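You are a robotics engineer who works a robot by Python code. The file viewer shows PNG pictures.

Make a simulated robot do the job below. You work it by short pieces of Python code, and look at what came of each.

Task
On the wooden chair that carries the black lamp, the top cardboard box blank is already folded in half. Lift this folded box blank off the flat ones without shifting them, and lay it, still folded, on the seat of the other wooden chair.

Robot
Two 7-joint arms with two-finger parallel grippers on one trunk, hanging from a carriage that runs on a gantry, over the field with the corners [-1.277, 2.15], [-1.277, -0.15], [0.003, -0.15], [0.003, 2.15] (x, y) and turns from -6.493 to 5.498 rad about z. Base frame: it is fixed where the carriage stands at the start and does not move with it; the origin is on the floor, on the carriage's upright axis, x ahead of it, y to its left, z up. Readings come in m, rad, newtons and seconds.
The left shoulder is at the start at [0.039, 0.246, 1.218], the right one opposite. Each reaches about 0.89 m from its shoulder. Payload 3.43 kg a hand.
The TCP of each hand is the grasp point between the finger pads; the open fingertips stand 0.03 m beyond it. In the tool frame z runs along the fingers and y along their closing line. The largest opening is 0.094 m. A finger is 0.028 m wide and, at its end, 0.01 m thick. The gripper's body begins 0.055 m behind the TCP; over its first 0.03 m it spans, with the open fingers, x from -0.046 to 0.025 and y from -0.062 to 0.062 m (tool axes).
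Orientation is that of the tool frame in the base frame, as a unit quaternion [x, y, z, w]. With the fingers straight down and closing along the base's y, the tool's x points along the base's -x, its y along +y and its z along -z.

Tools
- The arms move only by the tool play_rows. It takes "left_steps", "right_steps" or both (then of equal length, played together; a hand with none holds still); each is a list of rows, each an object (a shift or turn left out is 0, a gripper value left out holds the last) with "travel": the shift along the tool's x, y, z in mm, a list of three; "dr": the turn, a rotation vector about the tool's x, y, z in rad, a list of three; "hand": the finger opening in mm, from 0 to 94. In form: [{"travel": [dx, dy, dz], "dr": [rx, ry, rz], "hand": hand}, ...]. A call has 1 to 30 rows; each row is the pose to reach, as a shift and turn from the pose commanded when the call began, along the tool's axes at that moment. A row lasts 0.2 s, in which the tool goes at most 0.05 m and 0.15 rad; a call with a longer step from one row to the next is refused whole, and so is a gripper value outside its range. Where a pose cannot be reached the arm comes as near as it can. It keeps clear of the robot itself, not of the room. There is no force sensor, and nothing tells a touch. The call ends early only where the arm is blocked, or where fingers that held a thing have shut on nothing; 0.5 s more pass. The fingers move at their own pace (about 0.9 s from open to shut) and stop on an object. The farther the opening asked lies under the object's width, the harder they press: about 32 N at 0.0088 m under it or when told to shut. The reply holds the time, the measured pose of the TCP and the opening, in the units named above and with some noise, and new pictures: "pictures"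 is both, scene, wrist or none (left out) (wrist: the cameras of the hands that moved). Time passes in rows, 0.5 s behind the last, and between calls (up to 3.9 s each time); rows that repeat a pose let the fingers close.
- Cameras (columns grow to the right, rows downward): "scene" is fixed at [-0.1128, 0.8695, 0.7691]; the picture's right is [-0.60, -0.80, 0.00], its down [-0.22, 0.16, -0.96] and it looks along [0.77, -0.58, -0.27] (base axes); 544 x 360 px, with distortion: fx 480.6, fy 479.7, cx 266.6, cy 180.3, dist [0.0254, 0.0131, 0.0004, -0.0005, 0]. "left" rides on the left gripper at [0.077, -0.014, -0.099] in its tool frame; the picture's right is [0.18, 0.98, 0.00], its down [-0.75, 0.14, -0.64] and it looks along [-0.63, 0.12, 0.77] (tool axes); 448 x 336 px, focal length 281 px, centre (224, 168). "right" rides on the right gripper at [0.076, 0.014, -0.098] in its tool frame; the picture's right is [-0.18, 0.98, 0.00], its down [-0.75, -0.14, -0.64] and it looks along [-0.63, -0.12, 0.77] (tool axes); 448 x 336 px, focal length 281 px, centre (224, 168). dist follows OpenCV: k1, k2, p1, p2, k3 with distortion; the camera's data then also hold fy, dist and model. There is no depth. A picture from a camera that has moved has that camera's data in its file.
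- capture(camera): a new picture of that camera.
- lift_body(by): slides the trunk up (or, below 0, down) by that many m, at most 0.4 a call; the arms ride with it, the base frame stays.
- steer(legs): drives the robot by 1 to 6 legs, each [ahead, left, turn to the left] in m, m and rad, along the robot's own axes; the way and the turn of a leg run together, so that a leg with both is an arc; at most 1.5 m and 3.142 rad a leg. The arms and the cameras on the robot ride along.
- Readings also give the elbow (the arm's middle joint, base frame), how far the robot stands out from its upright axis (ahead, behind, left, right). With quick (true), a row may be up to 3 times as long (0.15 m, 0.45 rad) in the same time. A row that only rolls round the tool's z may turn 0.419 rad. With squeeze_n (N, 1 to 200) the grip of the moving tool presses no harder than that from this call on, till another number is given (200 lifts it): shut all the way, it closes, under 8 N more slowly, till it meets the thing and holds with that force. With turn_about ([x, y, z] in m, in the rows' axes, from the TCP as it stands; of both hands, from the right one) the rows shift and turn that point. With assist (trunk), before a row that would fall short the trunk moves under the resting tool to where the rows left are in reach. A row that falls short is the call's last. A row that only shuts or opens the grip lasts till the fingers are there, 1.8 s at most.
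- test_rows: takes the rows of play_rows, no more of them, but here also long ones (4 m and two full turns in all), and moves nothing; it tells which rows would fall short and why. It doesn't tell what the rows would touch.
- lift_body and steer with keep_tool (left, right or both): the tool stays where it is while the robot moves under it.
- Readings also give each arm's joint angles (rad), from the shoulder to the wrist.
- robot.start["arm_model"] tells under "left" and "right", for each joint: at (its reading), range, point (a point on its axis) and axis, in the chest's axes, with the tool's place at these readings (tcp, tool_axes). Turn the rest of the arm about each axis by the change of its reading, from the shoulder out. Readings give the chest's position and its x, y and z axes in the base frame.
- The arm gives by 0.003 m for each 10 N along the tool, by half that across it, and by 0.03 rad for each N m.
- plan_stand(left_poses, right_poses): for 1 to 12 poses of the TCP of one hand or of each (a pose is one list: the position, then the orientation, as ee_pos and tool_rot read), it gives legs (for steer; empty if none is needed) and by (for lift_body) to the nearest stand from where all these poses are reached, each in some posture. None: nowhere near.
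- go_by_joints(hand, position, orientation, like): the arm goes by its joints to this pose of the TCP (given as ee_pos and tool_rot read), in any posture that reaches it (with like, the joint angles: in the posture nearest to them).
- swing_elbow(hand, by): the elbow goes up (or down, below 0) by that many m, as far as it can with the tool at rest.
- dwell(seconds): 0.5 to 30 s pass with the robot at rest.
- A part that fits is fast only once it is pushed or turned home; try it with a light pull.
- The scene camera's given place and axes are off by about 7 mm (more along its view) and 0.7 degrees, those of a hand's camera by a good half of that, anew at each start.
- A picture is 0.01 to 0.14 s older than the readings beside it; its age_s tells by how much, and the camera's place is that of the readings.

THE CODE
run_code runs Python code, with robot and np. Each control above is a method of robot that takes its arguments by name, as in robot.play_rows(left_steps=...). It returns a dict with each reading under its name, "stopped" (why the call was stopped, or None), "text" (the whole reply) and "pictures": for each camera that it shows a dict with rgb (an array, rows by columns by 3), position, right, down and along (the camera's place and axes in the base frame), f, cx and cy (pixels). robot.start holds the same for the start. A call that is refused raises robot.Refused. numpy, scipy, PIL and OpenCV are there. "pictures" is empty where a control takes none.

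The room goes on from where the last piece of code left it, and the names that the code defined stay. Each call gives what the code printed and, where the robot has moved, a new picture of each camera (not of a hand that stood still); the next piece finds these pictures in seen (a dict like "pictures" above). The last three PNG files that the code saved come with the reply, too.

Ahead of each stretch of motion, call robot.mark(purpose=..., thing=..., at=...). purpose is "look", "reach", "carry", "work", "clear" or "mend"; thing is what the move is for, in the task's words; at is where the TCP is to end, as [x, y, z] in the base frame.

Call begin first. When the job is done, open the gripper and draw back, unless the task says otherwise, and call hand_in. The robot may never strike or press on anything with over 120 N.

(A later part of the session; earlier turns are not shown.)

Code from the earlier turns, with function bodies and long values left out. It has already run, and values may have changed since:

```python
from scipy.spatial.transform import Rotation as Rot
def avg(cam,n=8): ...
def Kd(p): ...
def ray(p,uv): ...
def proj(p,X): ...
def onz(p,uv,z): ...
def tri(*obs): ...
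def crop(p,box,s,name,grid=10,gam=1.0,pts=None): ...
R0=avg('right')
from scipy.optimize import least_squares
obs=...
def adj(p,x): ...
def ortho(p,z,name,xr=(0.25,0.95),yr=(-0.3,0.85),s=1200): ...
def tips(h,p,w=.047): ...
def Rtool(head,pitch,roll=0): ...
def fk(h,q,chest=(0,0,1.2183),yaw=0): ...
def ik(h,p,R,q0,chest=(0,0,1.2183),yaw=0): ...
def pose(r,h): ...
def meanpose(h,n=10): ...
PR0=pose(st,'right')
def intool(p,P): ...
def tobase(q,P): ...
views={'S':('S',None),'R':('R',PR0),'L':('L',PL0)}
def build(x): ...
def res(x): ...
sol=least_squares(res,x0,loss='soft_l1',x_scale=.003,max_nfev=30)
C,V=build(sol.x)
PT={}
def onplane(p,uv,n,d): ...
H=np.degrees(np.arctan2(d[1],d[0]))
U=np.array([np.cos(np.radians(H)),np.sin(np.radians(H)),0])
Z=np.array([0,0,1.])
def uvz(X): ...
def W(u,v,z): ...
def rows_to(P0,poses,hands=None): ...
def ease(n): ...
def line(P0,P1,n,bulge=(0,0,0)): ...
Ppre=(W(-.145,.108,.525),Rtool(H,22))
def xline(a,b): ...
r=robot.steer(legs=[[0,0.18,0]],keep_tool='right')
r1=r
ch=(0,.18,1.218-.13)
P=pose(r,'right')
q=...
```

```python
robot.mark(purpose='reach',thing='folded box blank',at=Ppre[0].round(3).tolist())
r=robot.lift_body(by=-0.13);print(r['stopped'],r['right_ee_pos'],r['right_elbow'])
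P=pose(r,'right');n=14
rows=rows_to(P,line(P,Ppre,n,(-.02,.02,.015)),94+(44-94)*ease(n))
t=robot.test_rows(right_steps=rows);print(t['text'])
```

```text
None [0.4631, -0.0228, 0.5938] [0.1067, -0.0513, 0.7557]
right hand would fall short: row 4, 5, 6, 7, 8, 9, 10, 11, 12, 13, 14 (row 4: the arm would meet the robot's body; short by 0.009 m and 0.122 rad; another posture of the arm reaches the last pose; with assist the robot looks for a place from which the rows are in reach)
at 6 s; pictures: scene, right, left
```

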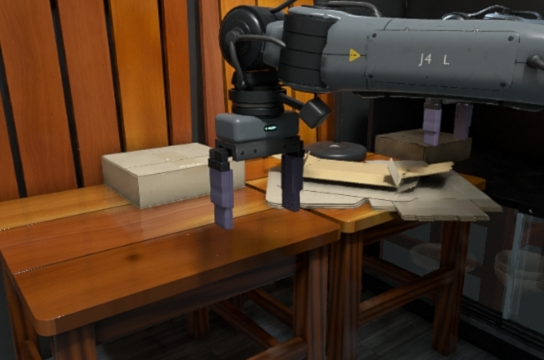

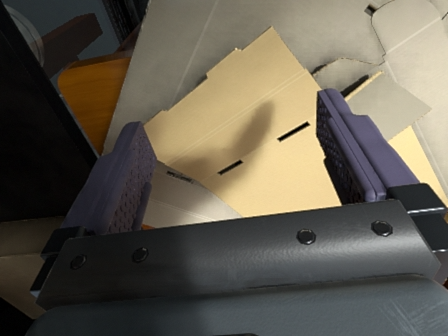

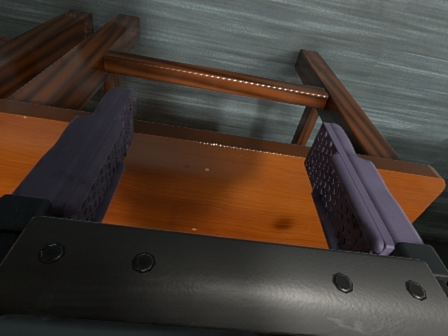

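```python
r2=r;R2=avg('right');PR2=pose(r,'right');print(r['text'])
crop(R2,(130,0,448,220),5,'a.png',20)
for name,P1,b in [('nobulge',Ppre,(0,0,0)),('-y',Ppre,(0,-.02,0)),('+x',Ppre,(.02,0,.02)),('closer',(W(-.125,.108,.52),Rtool(H,22)),(0,0,0)),('h20',(Ppre[0],Rtool(20,22)),(0,0,0)),('grasp',(W(-.05,.108,.51),Rtool(H,22)),(0,0,0))]:
    print(name,robot.test_rows(right_steps=rows_to(P,line(P,P1,14,b)))['text'])
```

```text
t: 6.2
left_ee_pos: [0.3571, 0.5326, 0.5817]
left_tool_rot: [0.001, 1.0, 0.0, 0.0]
left_gripper_width: 0.0939
left_joint angles: [-0.161, -0.061, 0.332, 1.892, -0.033, -1.721, -0.304]
left_elbow: [0.0158, 0.4164, 0.7486]
right_ee_pos: [0.4631, -0.0228, 0.5938]
right_tool_rot: [0.001, 1.0, 0.0, 0.0]
right_gripper_width: 0.0937
right_joint angles: [0.099, -0.044, -0.026, 1.637, -0.239, -1.744, 0.265]
right_elbow: [0.1067, -0.0513, 0.7557]
trunk travel left (down, up): [-0.321, 0.46]
robot x, y, heading: [0.0015, 0.1792, 0.003]
stands out: [0.511, 0.094, 0.415, 0.306]
chest position: [-0.0006, 0.1796, 1.0878]
chest axes: [[1.0, -0.0016, 0.0002], [0.0016, 1.0, 0.0], [-0.0002, 0.0, 1.0]]
nobulge right hand would fall short: row 4, 5, 6, 7, 8, 9, 10, 11, 12, 13, 14 (row 4: the arm would meet the robot's body; short by 0.007 m and 0.105 rad; another posture of the arm reaches the last pose; with assist the robot looks for a place from which the rows are in reach)
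-y right hand would fall short: row 4, 5, 6, 7, 8, 9, 10, 11, 12, 13, 14 (row 4: the arm would meet the robot's body; short by 0.008 m and 0.105 rad; another posture of the arm reaches the last pose; with assist the robot looks for a place from which the rows are in reach)
+x right hand would fall short: row 4, 5, 6, 7, 8, 9, 10, 11, 12, 13, 14 (row 4: the arm would meet the robot's body; short by 0.002 m and 0.105 rad; another posture of the arm reaches the last pose; with assist the robot looks for a place from which the rows are in reach)
closer every row is in reach
h20 every row is in reach
grasp every row is in reach
at 6 s; pictures: scene, a.png
```

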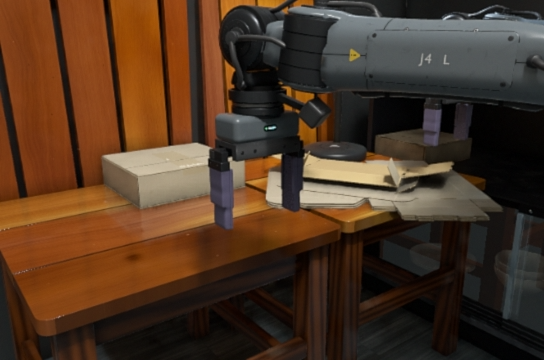

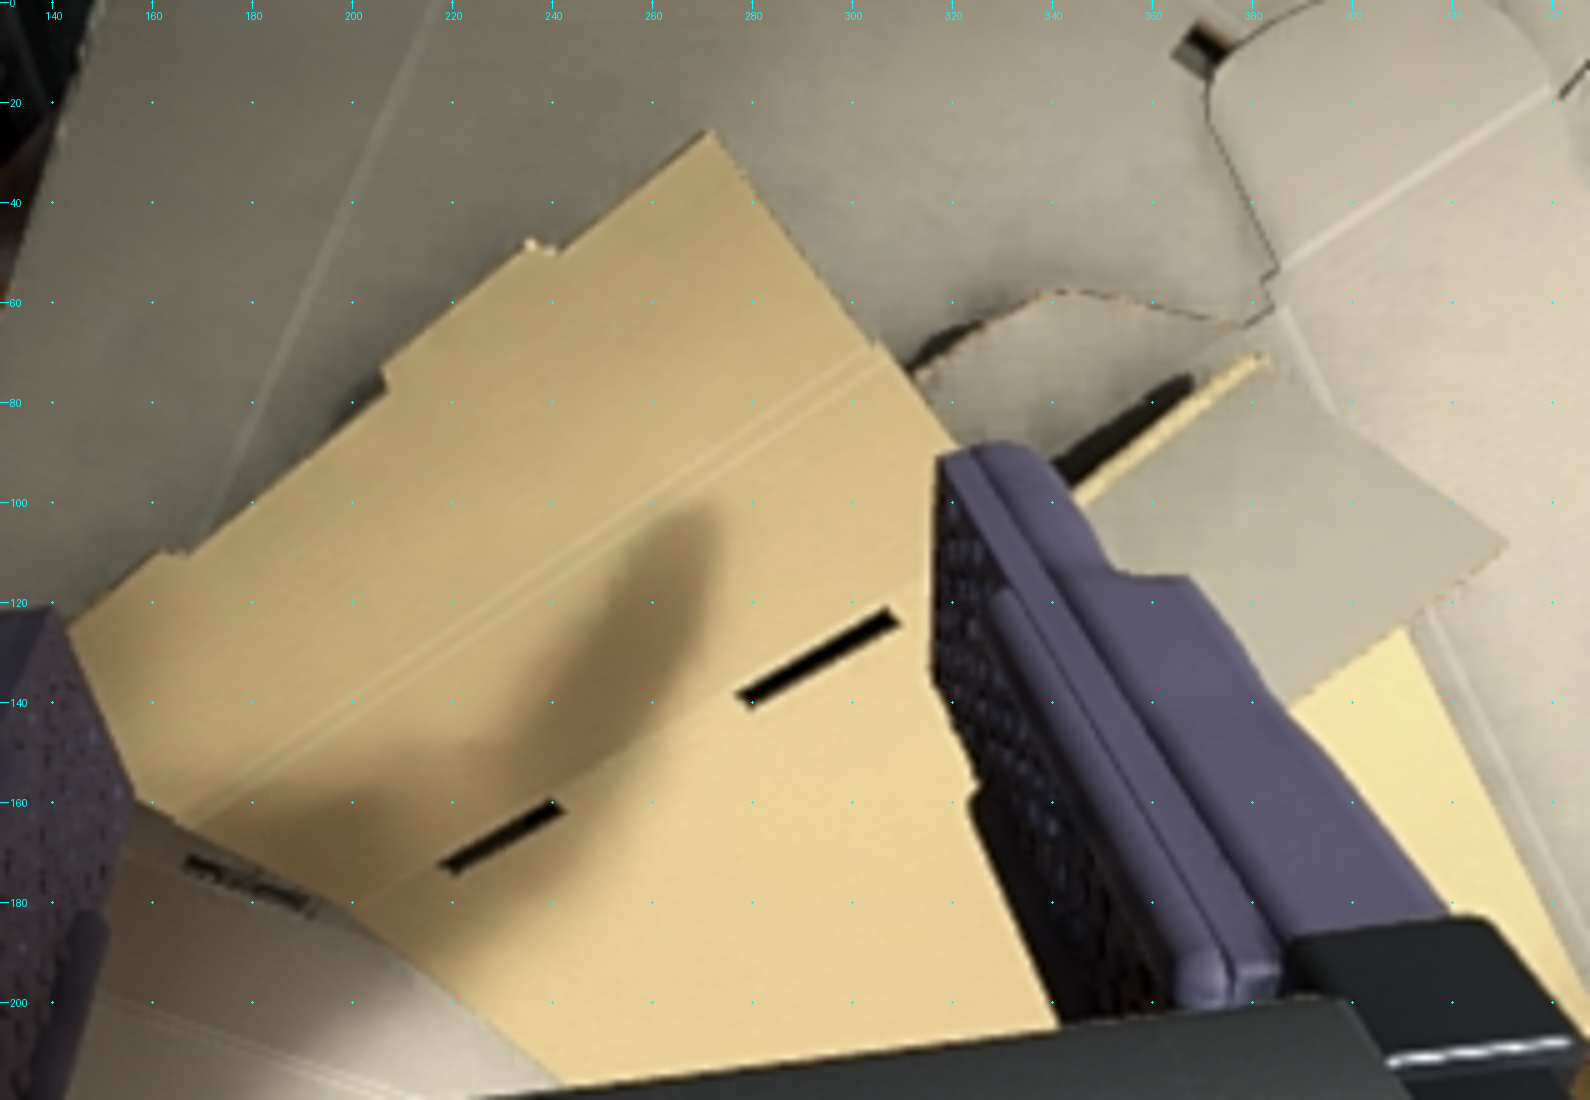

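```python
views['R2']=('R',PR2)
for k,uv in {'slot1':(230,167),'slot2':(293,131.3),'tipA':(431.5,108),'rootout':(382.5,70.5),'lowroot':(385.3,53.5),'sflap':(340,57.3),'lowout':(440,17.5)}.items():obs[k]['R2']=uv
obs['wingnear']={'S':(450.5,171),'R2':(271.3,25.5)}
obs['wt1']={'R':(212,24.5),'R2':(205.7,73.5)};obs['wt2']={'R':(231.3,6),'R2':(235.5,47.3)};obs['wt3']={'R':(181,52.7),'R2':(162,109)}
sol=least_squares(res,sol.x,loss='soft_l1',x_scale=.003,max_nfev=20);print(sol.x.round(4),sol.cost)
def report(keys=None):
    global C,V
    C,V=build(sol.x)
    for n,o in obs.items():
        X,e=tri(*[(V[c],uv) for c,uv in o.items()]);PT[n]=X
        if keys is None or any(k in o for k in keys):print(n,uvz(X).round(4),e)
report(['R2'])
Ppre=(W(-.138,.108,.523),Rtool(H,22))
def path1(k):
    return [(p,Rot.from_rotvec([0,-k*4*s*(1-s),0])*R) for (p,R),s in zip(line(P,Ppre,15,(-.015,.005,.015)),ease(15))]
for k in (.1,.2):
    print(k,robot.test_rows(right_steps=rows_to(P,path1(k)))['text'])
hs=94+(44-94)*ease(15)
for (p,R),h in zip(path1(.15),hs):
    print(uvz(p+R.apply([0,-h/2000-.009,.03])).round(3),uvz(p+R.apply([0,h/2000,.03])).round(3),(p+R.apply([0,0,-.19])).round(3))
```

```text
[ 0.0025 -0.0033  0.0017  0.0088  0.0031  0.0037  0.0079 -0.0036 -0.0056
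 -0.0048 -0.0063  0.0009  0.0006  0.0011  0.005   0.0067 -0.0023  0.0094
  0.0237  0.0213  0.0389 -0.0625  0.0134  0.03  ] 62.1768643771647
slot1 [0.0023 0.0375 0.4792] [[0.2, 0.1], [0.4, 0.1], [-0.3, 0.1]]
slot2 [0.0011 0.1106 0.4878] [[0.1, 0.0], [0.3, 0.2], [-0.2, -0.0]]
tipA [0.0131 0.1971 0.5407] [[1.6, 1.8], [-0.8, 0.6], [5.5, 5.6]]
rootout [0.0018 0.1923 0.482 ] [[-0.3, -0.2], [-0.0, 0.5], [-0.2, -0.6], [-0.2, -0.6]]
lowroot [-0.0014  0.202   0.4696] [[-0.2, 0.3], [-0.9, -0.1], [-0.2, 0.3], [0.9, -0.5]]
lowout [0.0011 0.2426 0.4669] [[0.3, 0.2], [0.1, 0.1], [0.3, 0.6]]
sflap [-0.0302  0.1702  0.4827] [[-0.2, -0.2], [1.2, -0.5], [-2.2, -0.1]]
wingnear [-0.0922  0.1454  0.5133] [[-1.2, -0.5], [-2.3, -3.7]]
wt1 [-0.0945  0.0958  0.5156] [[0.2, 0.0], [-0.4, -0.1]]
wt2 [-0.0948  0.1213  0.5164] [[0.2, -0.1], [-0.4, 0.0]]
wt3 [-0.0935  0.0485  0.5052] [[0.5, 0.2], [-0.7, -0.3]]
0.1 right hand would fall short: row 4, 5, 6, 7, 8, 9, 10, 11, 12, 13, 14, 15 (row 4: the arm would meet the robot's body; short by 0.006 m and 0.105 rad; another posture of the arm reaches the last pose; with assist the robot looks for a place from which the rows are in reach)
0.2 every row is in reach
[-0.107  0.055  0.561] [-0.054  0.141  0.565] [ 0.449 -0.031  0.783]
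[-0.111  0.061  0.557] [-0.056  0.142  0.567] [ 0.432 -0.041  0.78 ]
[-0.114  0.067  0.552] [-0.058  0.142  0.569] [ 0.412 -0.053  0.775]
[-0.118  0.074  0.547] [-0.062  0.142  0.571] [ 0.391 -0.066  0.767]
[-0.12   0.08   0.541] [-0.065  0.142  0.573] [ 0.37  -0.079  0.756]
[-0.122  0.087  0.535] [-0.07   0.14   0.573] [ 0.349 -0.092  0.742]
[-0.123  0.093  0.528] [-0.075  0.138  0.572] [ 0.33  -0.103  0.725]
[-0.124  0.098  0.522] [-0.08   0.136  0.57 ] [ 0.313 -0.113  0.706]
[-0.124  0.102  0.515] [-0.084  0.132  0.567] [ 0.298 -0.121  0.686]
[-0.124  0.105  0.509] [-0.089  0.128  0.562] [ 0.285 -0.127  0.667]
[-0.124  0.107  0.503] [-0.093  0.124  0.556] [ 0.275 -0.131  0.648]
[-0.123  0.108  0.497] [-0.096  0.119  0.55 ] [ 0.266 -0.133  0.63 ]
[-0.123  0.109  0.492] [-0.099  0.115  0.543] [ 0.26  -0.134  0.616]
[-0.122  0.109  0.487] [-0.101  0.111  0.537] [ 0.255 -0.134  0.603]
[-0.122  0.108  0.483] [-0.102  0.108  0.532] [ 0.252 -0.133  0.594]
at 6 s; pictures: scene
```

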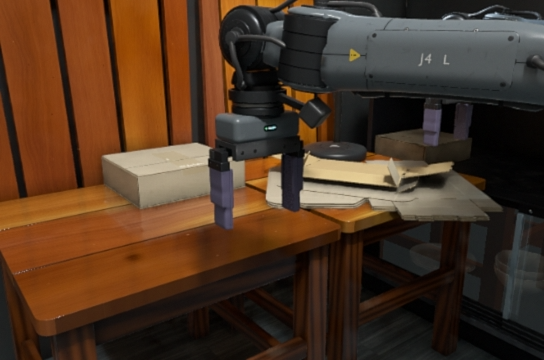

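```python
rows=rows_to(P,path1(.24),hs)
t=robot.test_rows(right_steps=rows)['text'];print(t)
print([ (p+R.apply([0,0,-.19])).round(3).tolist() for p,R in path1(.24)][3:9])
if 'every row' in t:
    robot.mark(purpose='reach',thing='folded box blank',at=Ppre[0].round(3).tolist())
    r=robot.play_rows(right_steps=rows);print(r['text'])
    R3=avg('right');S3=avg('scene');PR3=pose(r,'right');r3=r
    crop(R3,(0,0,448,260),4,'a.png',20,gam=.7);crop(S3,(360,100,544,230),8,'b.png',10,gam=.7)
```

```text
every row is in reach
[[0.38, -0.066, 0.764], [0.357, -0.079, 0.751], [0.336, -0.092, 0.735], [0.317, -0.103, 0.716], [0.301, -0.113, 0.696], [0.288, -0.121, 0.676]]
t: 10.8
left_ee_pos: [0.3567, 0.5329, 0.5813]
left_tool_rot: [0.001, 1.0, 0.0, 0.0]
left_gripper_width: 0.0939
left_joint angles: [-0.161, -0.061, 0.332, 1.89, -0.033, -1.719, -0.304]
left_elbow: [0.0158, 0.4164, 0.7486]
right_ee_pos: [0.4037, -0.0461, 0.5244]
right_tool_rot: [0.417, 0.717, 0.484, 0.279]
right_gripper_width: 0.043
right_joint angles: [-0.222, -0.208, 0.656, 1.44, -1.073, -0.223, 1.152]
right_elbow: [-0.0097, -0.0146, 0.7553]
right joints allow a turn about the tool's z of: [0.0, -5.236]
trunk travel left (down, up): [-0.321, 0.46]
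robot x, y, heading: [0.0015, 0.1792, 0.003]
stands out: [0.445, 0.094, 0.415, 0.406]
chest position: [-0.0008, 0.1798, 1.0877]
chest axes: [[1.0, -0.0016, 0.0], [0.0016, 1.0, 0.0001], [0.0, -0.0001, 1.0]]
at 11 s; pictures: scene, right, a.png, b.png
```

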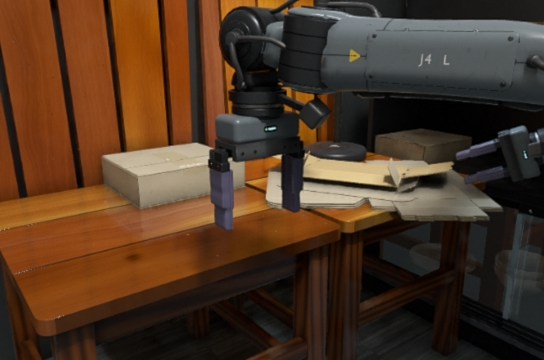

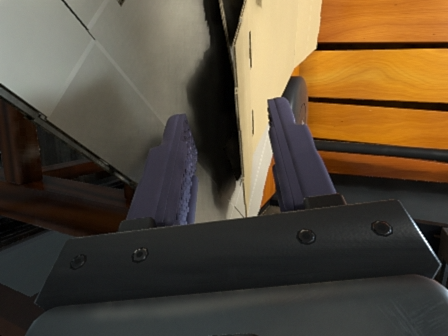

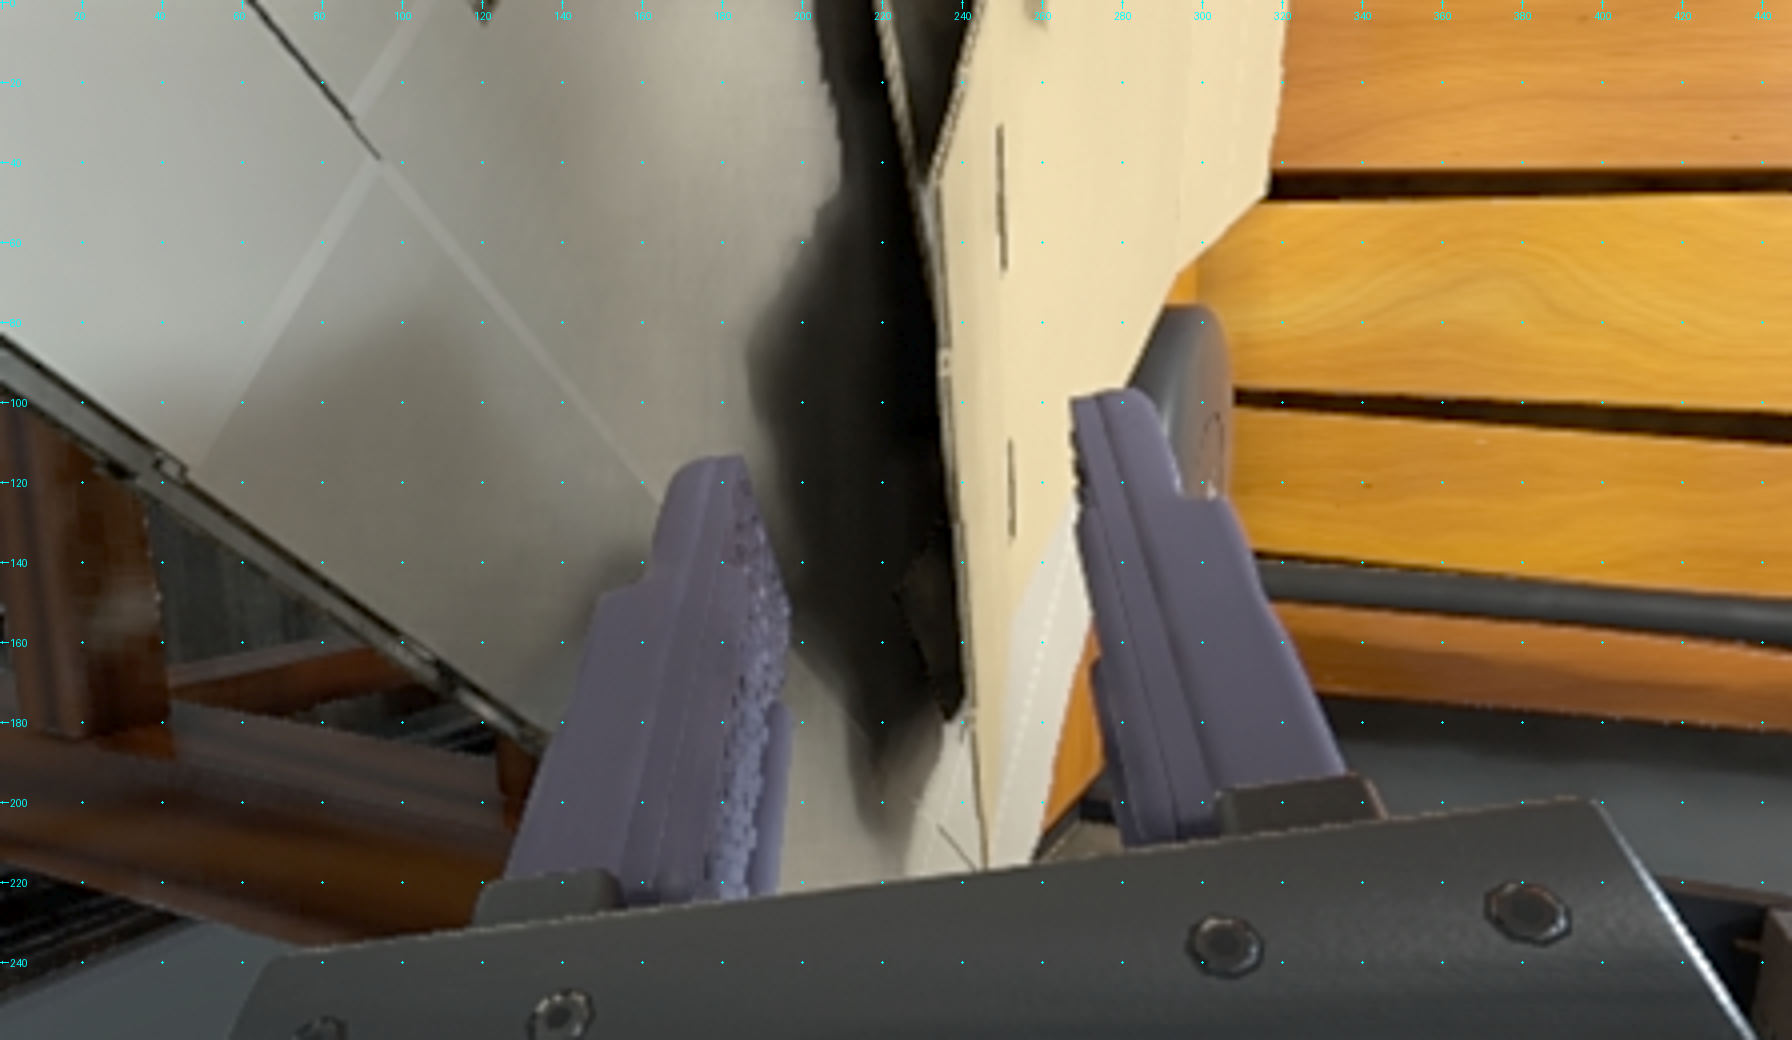

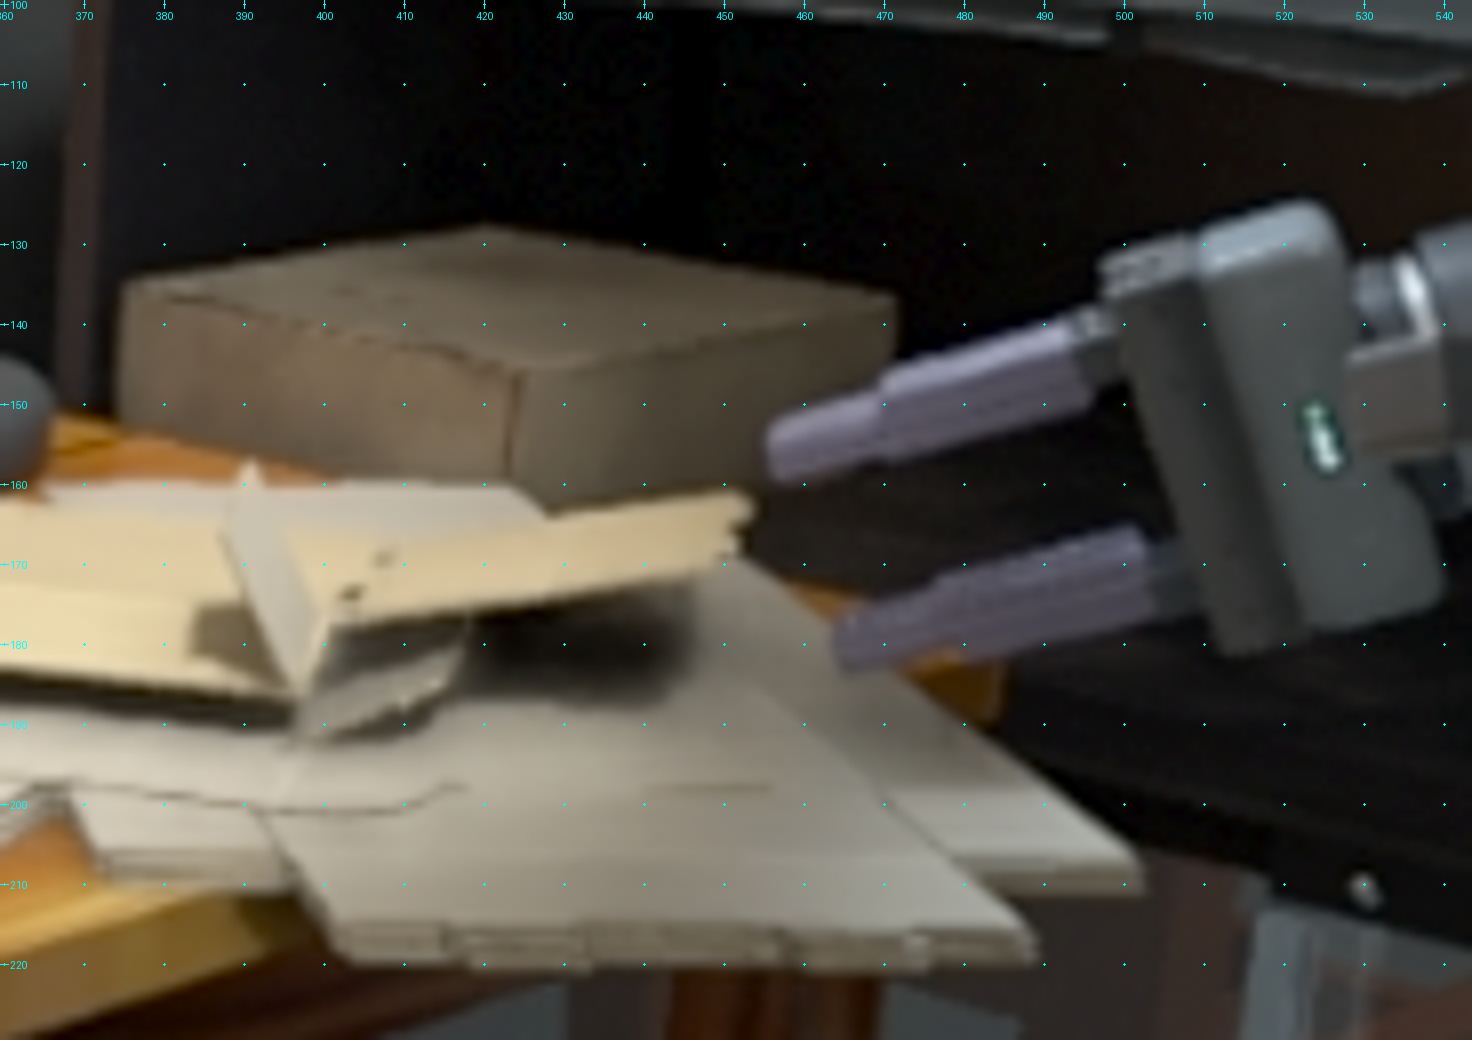

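```python
views['R3']=('R',PR3);obs.pop('tipA',None);obs.pop('tipB',None)
for k,uv in {'slot1':(252.2,121.5),'slot2':(249.8,48),'wingnear':(233.3,44.5),'wt2':(235,92),'wt1':(239,133),'wt3':(241.5,181)}.items():
    print(k,proj(tobase(C['R'],PR3),PT[k]).round(1),uv)
obs['slot1']['R3']=(252.2,121.5);obs['slot2']['R3']=(249.8,49);obs['wingnear']={'R2':(271.3,25.5),'R3':(233.3,44.5),'S':(450,170.5)}
def fS3(Xs,V):
    return ((proj(V['S'],PR3[1].apply([[.0134,.0215,.03],[.0134,-.0305,.029]])+PR3[0])-[(456.3,159.7),(465,183.8)])/.5).ravel()
print(fS3(PT,V)*.5);extra=[fS3]
sol=least_squares(res,sol.x,loss='soft_l1',x_scale=.003,max_nfev=20);print(sol.x.round(4),sol.cost);report();print(fS3(PT,V)*.5)
for uv in [(219,0),(224,20),(229,41)]:print('flap edge',uvz(onplane(V['R3'],uv,U,U@W(-.031,0,0))).round(4))
crop(R3,(170,0,290,220),6,'a.png',10,gam=.35)
```

```text
slot1 [[249.6 123.3]] (252.2, 121.5)
slot2 [[247.7  51.6]] (249.8, 48)
wingnear [[229.7  48.2]] (233.3, 44.5)
wt2 [[240.7  93.3]] (235, 92)
wt1 [[245.8 130.8]] (239, 133)
wt3 [[241.7 182.2]] (241.5, 181)
[ 0.42140844 -0.73991811 -0.03570495 -1.34799818]
[ 0.004  -0.0044  0.0021  0.0084  0.0018  0.003   0.0079 -0.0038 -0.0066
 -0.0069 -0.0074 -0.0005  0.0006  0.0012  0.0039  0.0072 -0.0034  0.0099
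  0.0238  0.0213  0.0388 -0.0637  0.0133  0.0291] 43.33221396988196
wingfar [-0.0887 -0.0021  0.5007] [[0.0, 0.0], [0.0, -0.0]]
slot1 [0.0021 0.0387 0.4821] [[0.2, -0.2], [0.4, -0.0], [0.1, 0.4], [-0.7, 0.3]]
slot2 [0.0011 0.1115 0.4901] [[0.1, -0.0], [0.4, -0.1], [0.4, 0.0], [-0.2, 0.9]]
rootout [0.0018 0.1926 0.484 ] [[-0.3, -0.2], [-0.2, 0.4], [-0.2, -0.6], [0.0, -0.5]]
rootin [0.0015 0.1518 0.4931] [[-0.1, -0.1], [-0.2, -0.2]]
farroot [0.2172 0.1932 0.4842] [[-0.2, -0.2], [-0.3, -0.3]]
farslot [0.2175 0.0408 0.4844] [[-0.1, -0.1], [-0.1, -0.1]]
farhinge [0.2215 0.0014 0.4797] [[0.1, 0.2], [0.1, 0.2]]
flatc [ 0.1233 -0.0649  0.4692] [[-0.2, -0.1], [-0.2, -0.3]]
dot1 [0.092  0.3885 0.4614] [[0.2, 0.1], [0.1, 0.2]]
dot2 [0.2101 0.3945 0.4604] [[0.0, 0.0], [-0.0, 0.0]]
dot3 [0.1592 0.4552 0.4608] [[0.0, 0.0], [0.0, 0.0]]
dot4 [0.2879 0.5263 0.4614] [[0.2, 0.2], [0.1, 0.2]]
flat2 [-0.0268  0.3139  0.4681] [[-0.2, -0.0], [-0.3, -0.3]]
flat3 [0.032  0.2864 0.4692] [[0.2, 0.0], [0.2, 0.2]]
lowroot [-0.0014  0.2023  0.4716] [[-0.2, 0.4], [-0.9, -0.0], [-0.3, 0.2], [1.2, -0.4]]
lowout [0.001  0.2427 0.4688] [[0.3, 0.2], [0.0, 0.1], [0.4, 0.7]]
sflap [-0.0301  0.1704  0.4847] [[-0.2, -0.2], [1.0, -0.6], [-2.0, 0.1]]
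boxL [0.4403 0.4553 0.4624] [[0.3, 0.4], [0.2, 0.4]]
boxR [0.3202 0.2444 0.4624] [[0.3, 0.3], [0.1, 0.5]]
wingnear [-0.0917  0.146   0.5157] [[-1.0, -3.2], [0.6, 1.0], [-0.9, -0.2]]
wt1 [-0.094   0.0959  0.5164] [[0.1, -0.0], [-0.1, -0.0]]
wt2 [-0.0942  0.1214  0.5165] [[0.1, -0.0], [-0.1, -0.0]]
wt3 [-0.093   0.0488  0.5063] [[0.4, 0.1], [-0.5, -0.2]]
[ 0.41220476  0.11839718 -0.00742505 -0.4639183 ]
flap edge [-0.031   0.1569  0.4845]
flap edge [-0.031   0.1442  0.4856]
flap edge [-0.031   0.1298  0.4868]
at 11 s; pictures: a.png
```

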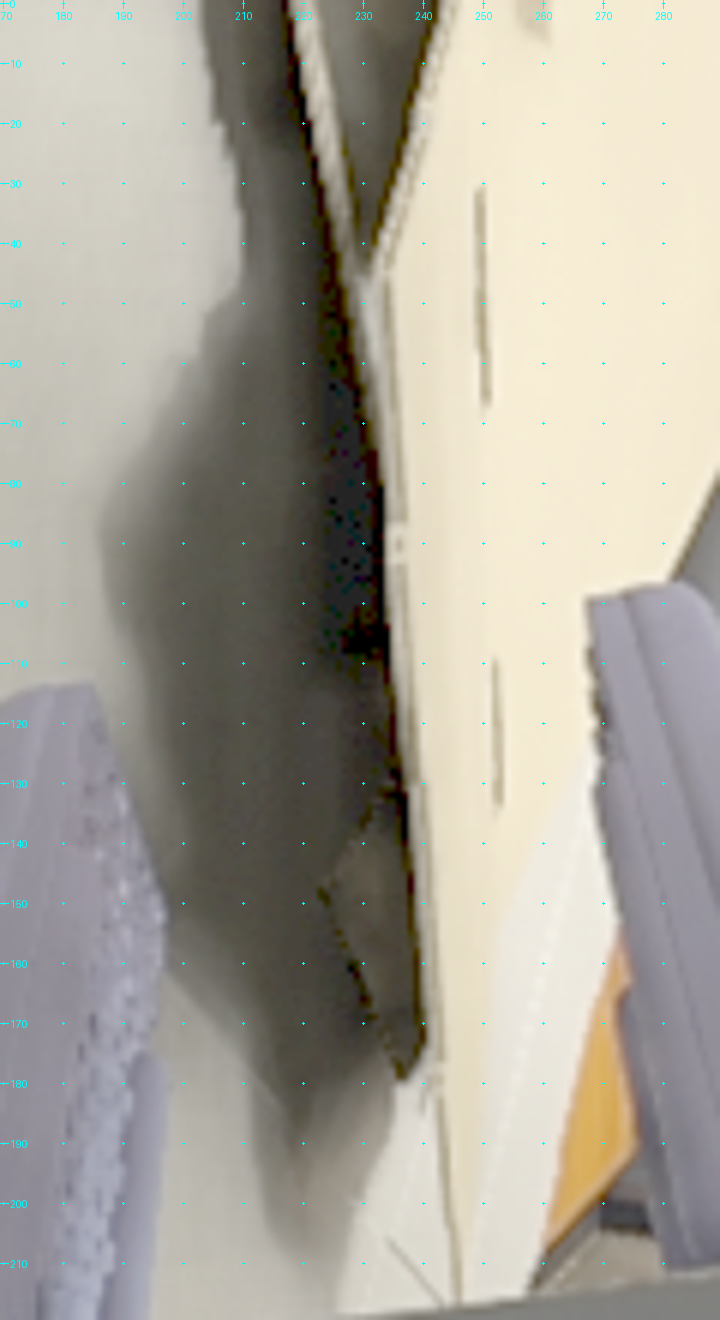

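```python
cts=[intool(a,b) for a,b in [(R0,PR0),(R2,PR2),(R3,PR3),(R0,pose(r1,'right'))]]
print([c['position'].round(4) for c in cts])
cpos=np.mean([c['position'] for c in cts],0);cR=Rot.from_matrix([np.array([c['right'],c['down'],c['along']]).T for c in cts]).mean()
def campose(p):
    R=Rot.from_matrix(np.array([p['right'],p['down'],p['along']]).T)*cR.inv();return np.array(p['position'])-R.apply(cpos),R
P=campose(R3);print(uvz(P[0]),(P[1].inv()*Ppre[1]).as_rotvec())
Pg=(W(-.0422,.108,.504),Rtool(H,22));n=8
Pc=(P[0],Ppre[1])
rows=rows_to(Pc,line(Pc,Pg,n,(0,0,-.003)),[43,40,36,33,30,30,30,30])
t=robot.test_rows(right_steps=rows)['text'];print(t)
if 'every row' in t:
    robot.mark(purpose='reach',thing='folded box blank',at=Pg[0].round(3).tolist())
    r=robot.play_rows(right_steps=rows);print(r['text'])
    R4=avg('right');S4=avg('scene');PR4=campose(R4);print(uvz(PR4[0]))
    crop(R4,(100,0,400,260),5,'a.png',20,gam=.5);crop(S4,(360,120,510,220),10,'b.png',10,gam=.7)
```

```text
[array([ 0.0753,  0.0155, -0.0984]), array([ 0.0764,  0.0132, -0.0977]), array([ 0.0767,  0.0137, -0.0984]), array([ 0.0748,  0.0154, -0.0985])]
[-0.1392321   0.10940092  0.52399068] [-0.00013984 -0.00223376 -0.00170913]
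every row is in reach
t: 12.9
left_ee_pos: [0.3567, 0.5327, 0.5813]
left_tool_rot: [0.001, 1.0, 0.0, 0.0]
left_gripper_width: 0.0939
left_joint angles: [-0.161, -0.061, 0.332, 1.89, -0.033, -1.719, -0.304]
left_elbow: [0.0158, 0.4164, 0.7486]
right_ee_pos: [0.4885, 0.0008, 0.5033]
right_tool_rot: [0.417, 0.717, 0.485, 0.278]
right_gripper_width: 0.0299
right_joint angles: [-0.026, -0.202, 0.56, 1.19, -0.892, -0.227, 1.038]
right_elbow: [0.0546, -0.0164, 0.7533]
right joints allow a turn about the tool's z of: [0.0, -6.109]
trunk travel left (down, up): [-0.321, 0.46]
robot x, y, heading: [0.0015, 0.1791, 0.003]
stands out: [0.528, 0.094, 0.415, 0.36]
chest position: [-0.0008, 0.1796, 1.0877]
chest axes: [[1.0, -0.0016, 0.0], [0.0016, 1.0, 0.0], [0.0, 0.0, 1.0]]
[-0.04124031  0.10681037  0.50358634]
at 13 s; pictures: scene, right, a.png, b.png
```

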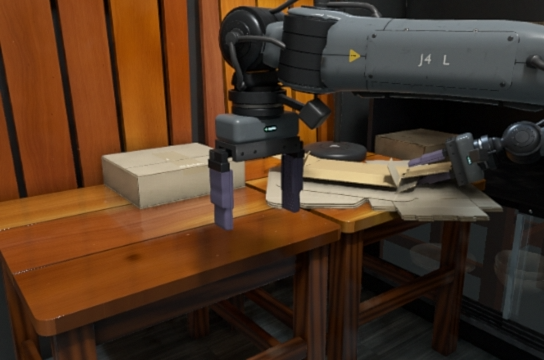

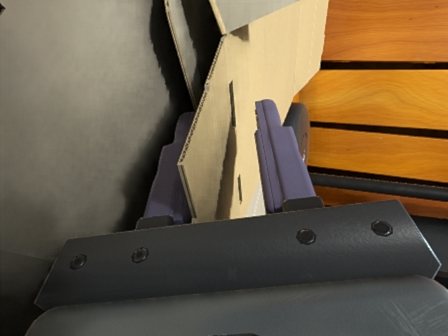

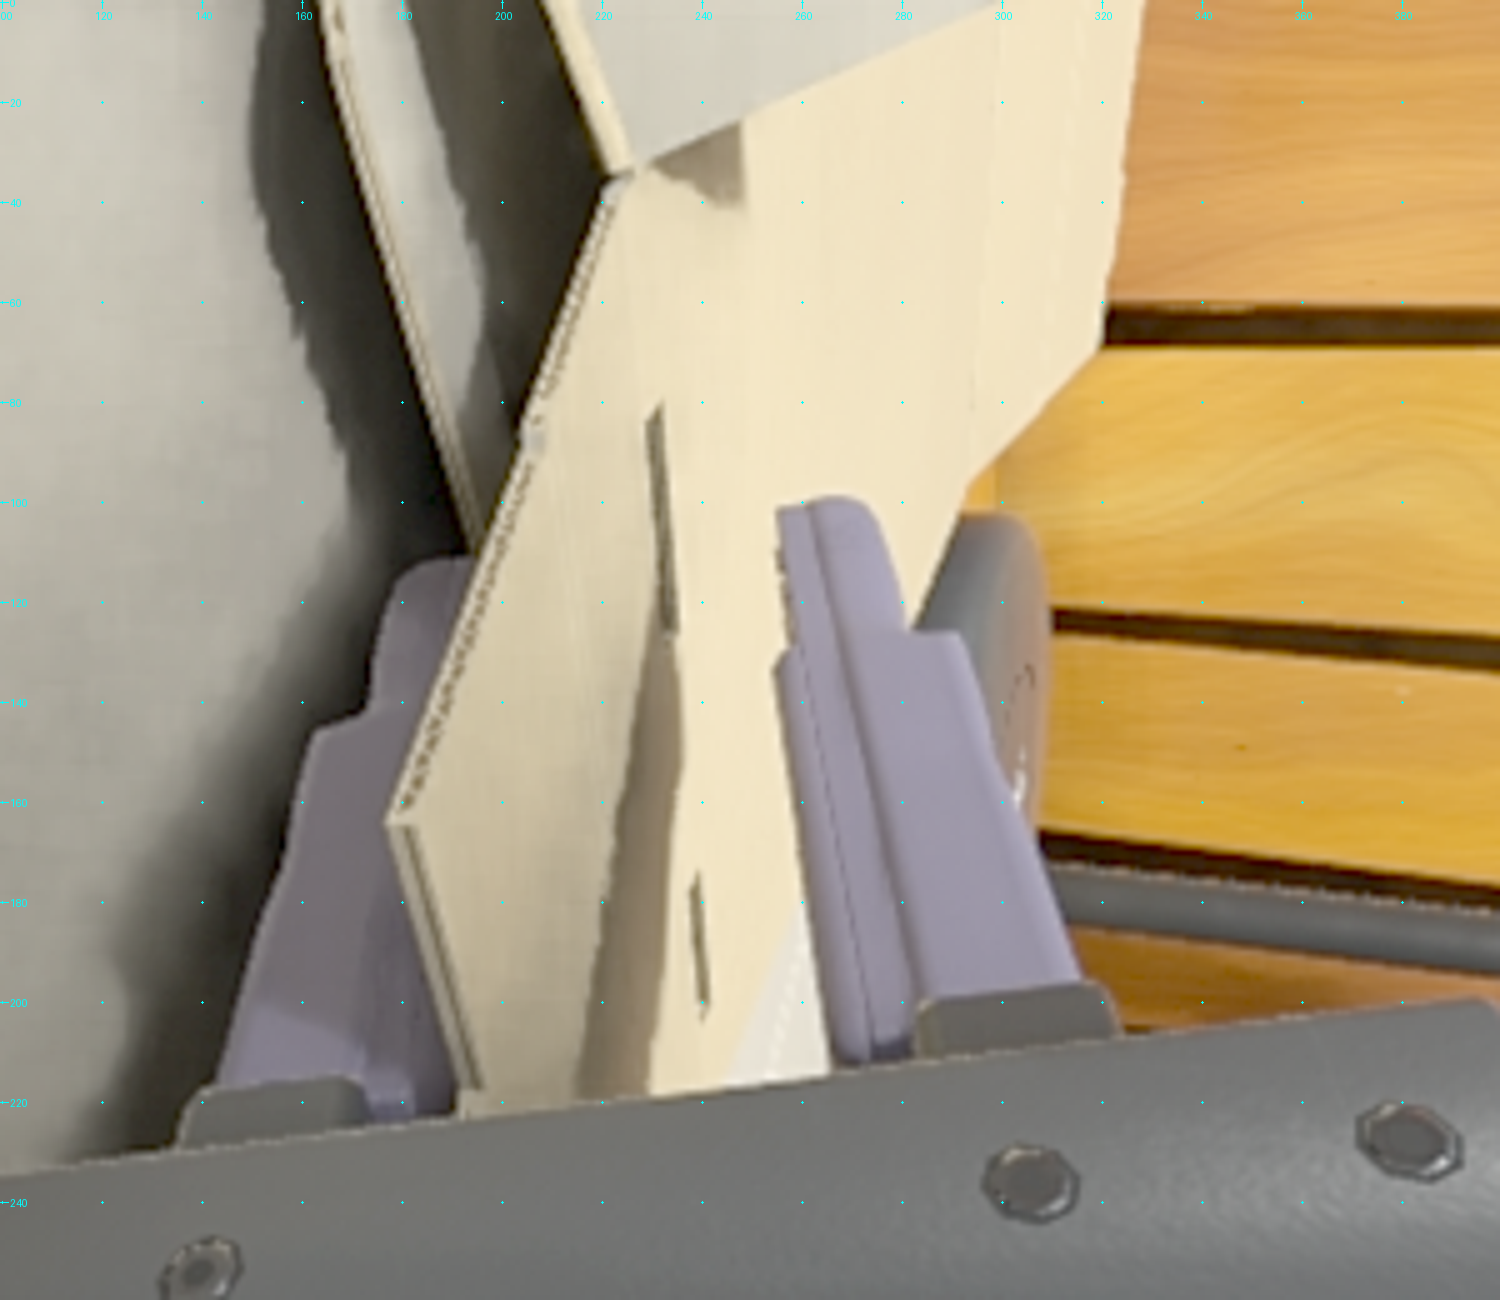

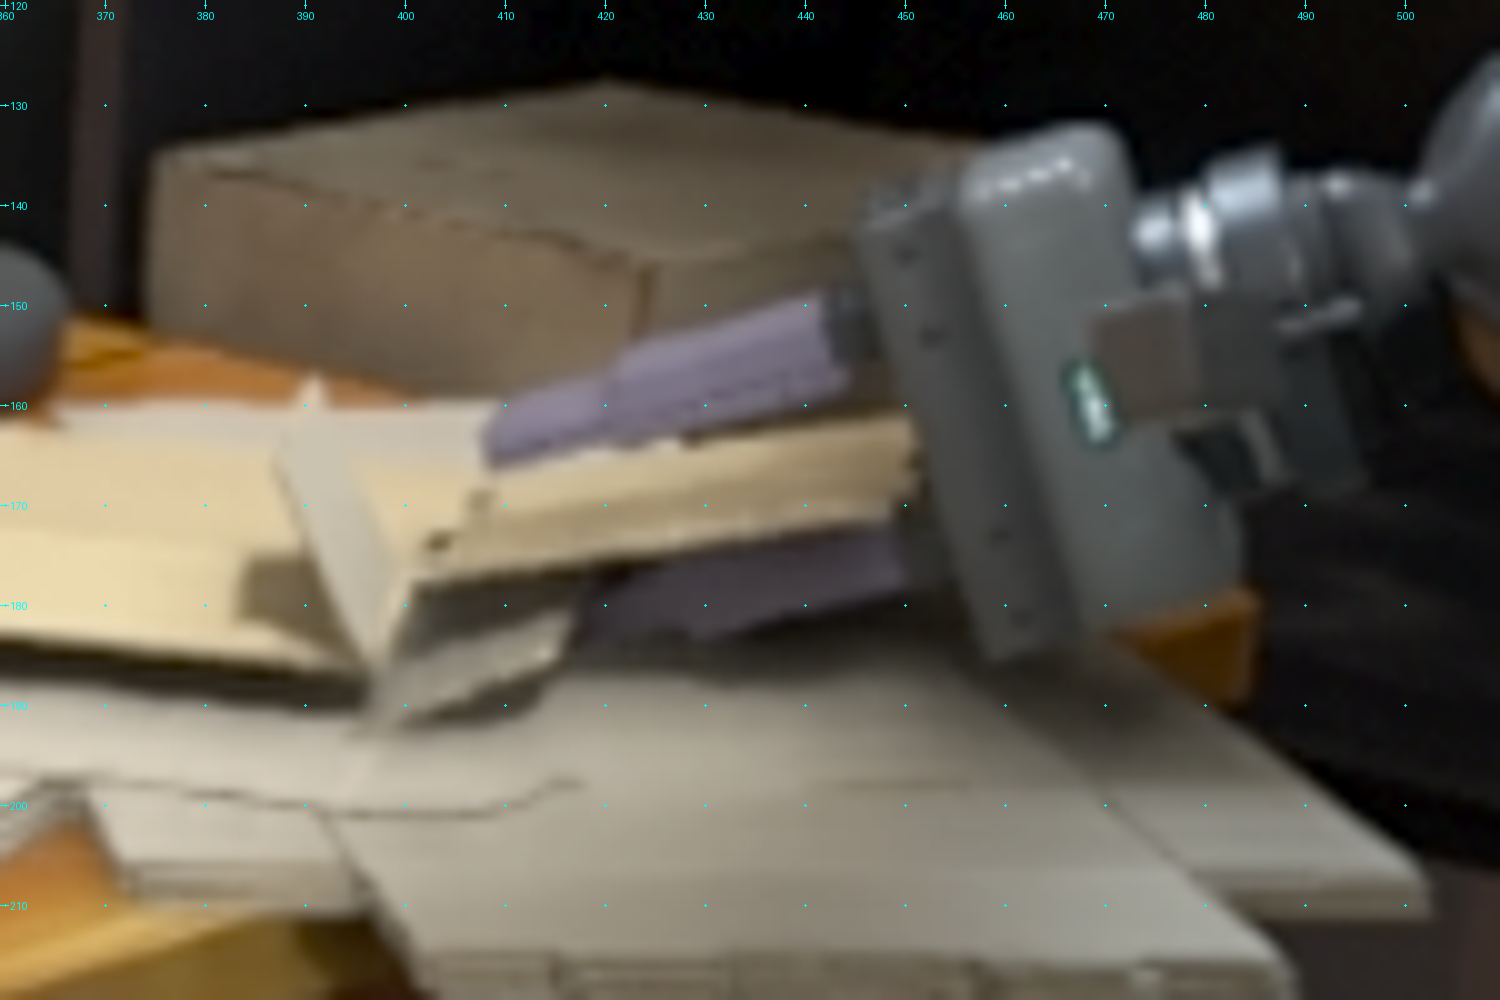

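```python
V4=tobase(C['R'],PR4)
def vline(a,b):
    (o1,v1),(o2,v2)=ray(*a),ray(*b);M=np.array([U,Z]);t=np.linalg.solve(np.c_[M@v1,-M@v2],M@(o2-o1));return o1+t[0]*v1
for a in [(V['R2'],(325,66)),(V['S'],(416.5,181))]:
    X=vline((V4,(186,85)),a);print(uvz(X).round(4),PR4[1].inv().apply(X-PR4[0]).round(4))
X,e=tri((V4,(180,164)),(V['R3'],(233.3,44.5)),(V['R2'],(271.3,25.5)));print(uvz(X),e,PR4[1].inv().apply(X-PR4[0]).round(4))
print(proj(V4,[PT['slot2'],PT['slot1'],PT['rootin']]))
```

```text
[-0.0302  0.1401  0.4839] [ 0.0332 -0.0143  0.0178]
[-0.03    0.14    0.4838] [ 0.0331 -0.0144  0.018 ]
[-0.08913293  0.14571338  0.51445472] [[-0.7, 1.4], [0.1, -0.0], [0.6, 0.1]] [ 0.0391 -0.008  -0.0483]
[[232.39108282 106.47116352]
 [239.16904274 190.20710498]
 [224.48997746  33.40340568]]
at 13 s; pictures: none, as the robot has not moved
```

```python
robot.mark(purpose='reach',thing='folded box blank',at=(PR4[0]+PR4[1].apply([0,0,.002])).round(3).tolist())
r=robot.play_rows(right_steps=[{'travel':[0,0,0],'hand':20},{'travel':[0,0,1],'hand':10},{'travel':[0,0,2],'hand':0},{'travel':[0,0,2],'hand':0}]);print(r['stopped'],r['right_gripper_width'],r['right_ee_pos'])
R5=avg('right');S5=avg('scene');PR5=campose(R5);print(uvz(PR5[0]))
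crop(R5,(100,0,400,260),5,'a.png',20,gam=.5);crop(S5,(250,110,510,230),6,'b.png',10,gam=.7)
```

```text
None 0.0055 [0.4904, 0.0015, 0.5012]
[-0.03930739  0.10709174  0.50199765]
at 14 s; pictures: scene, right, a.png, b.png
```

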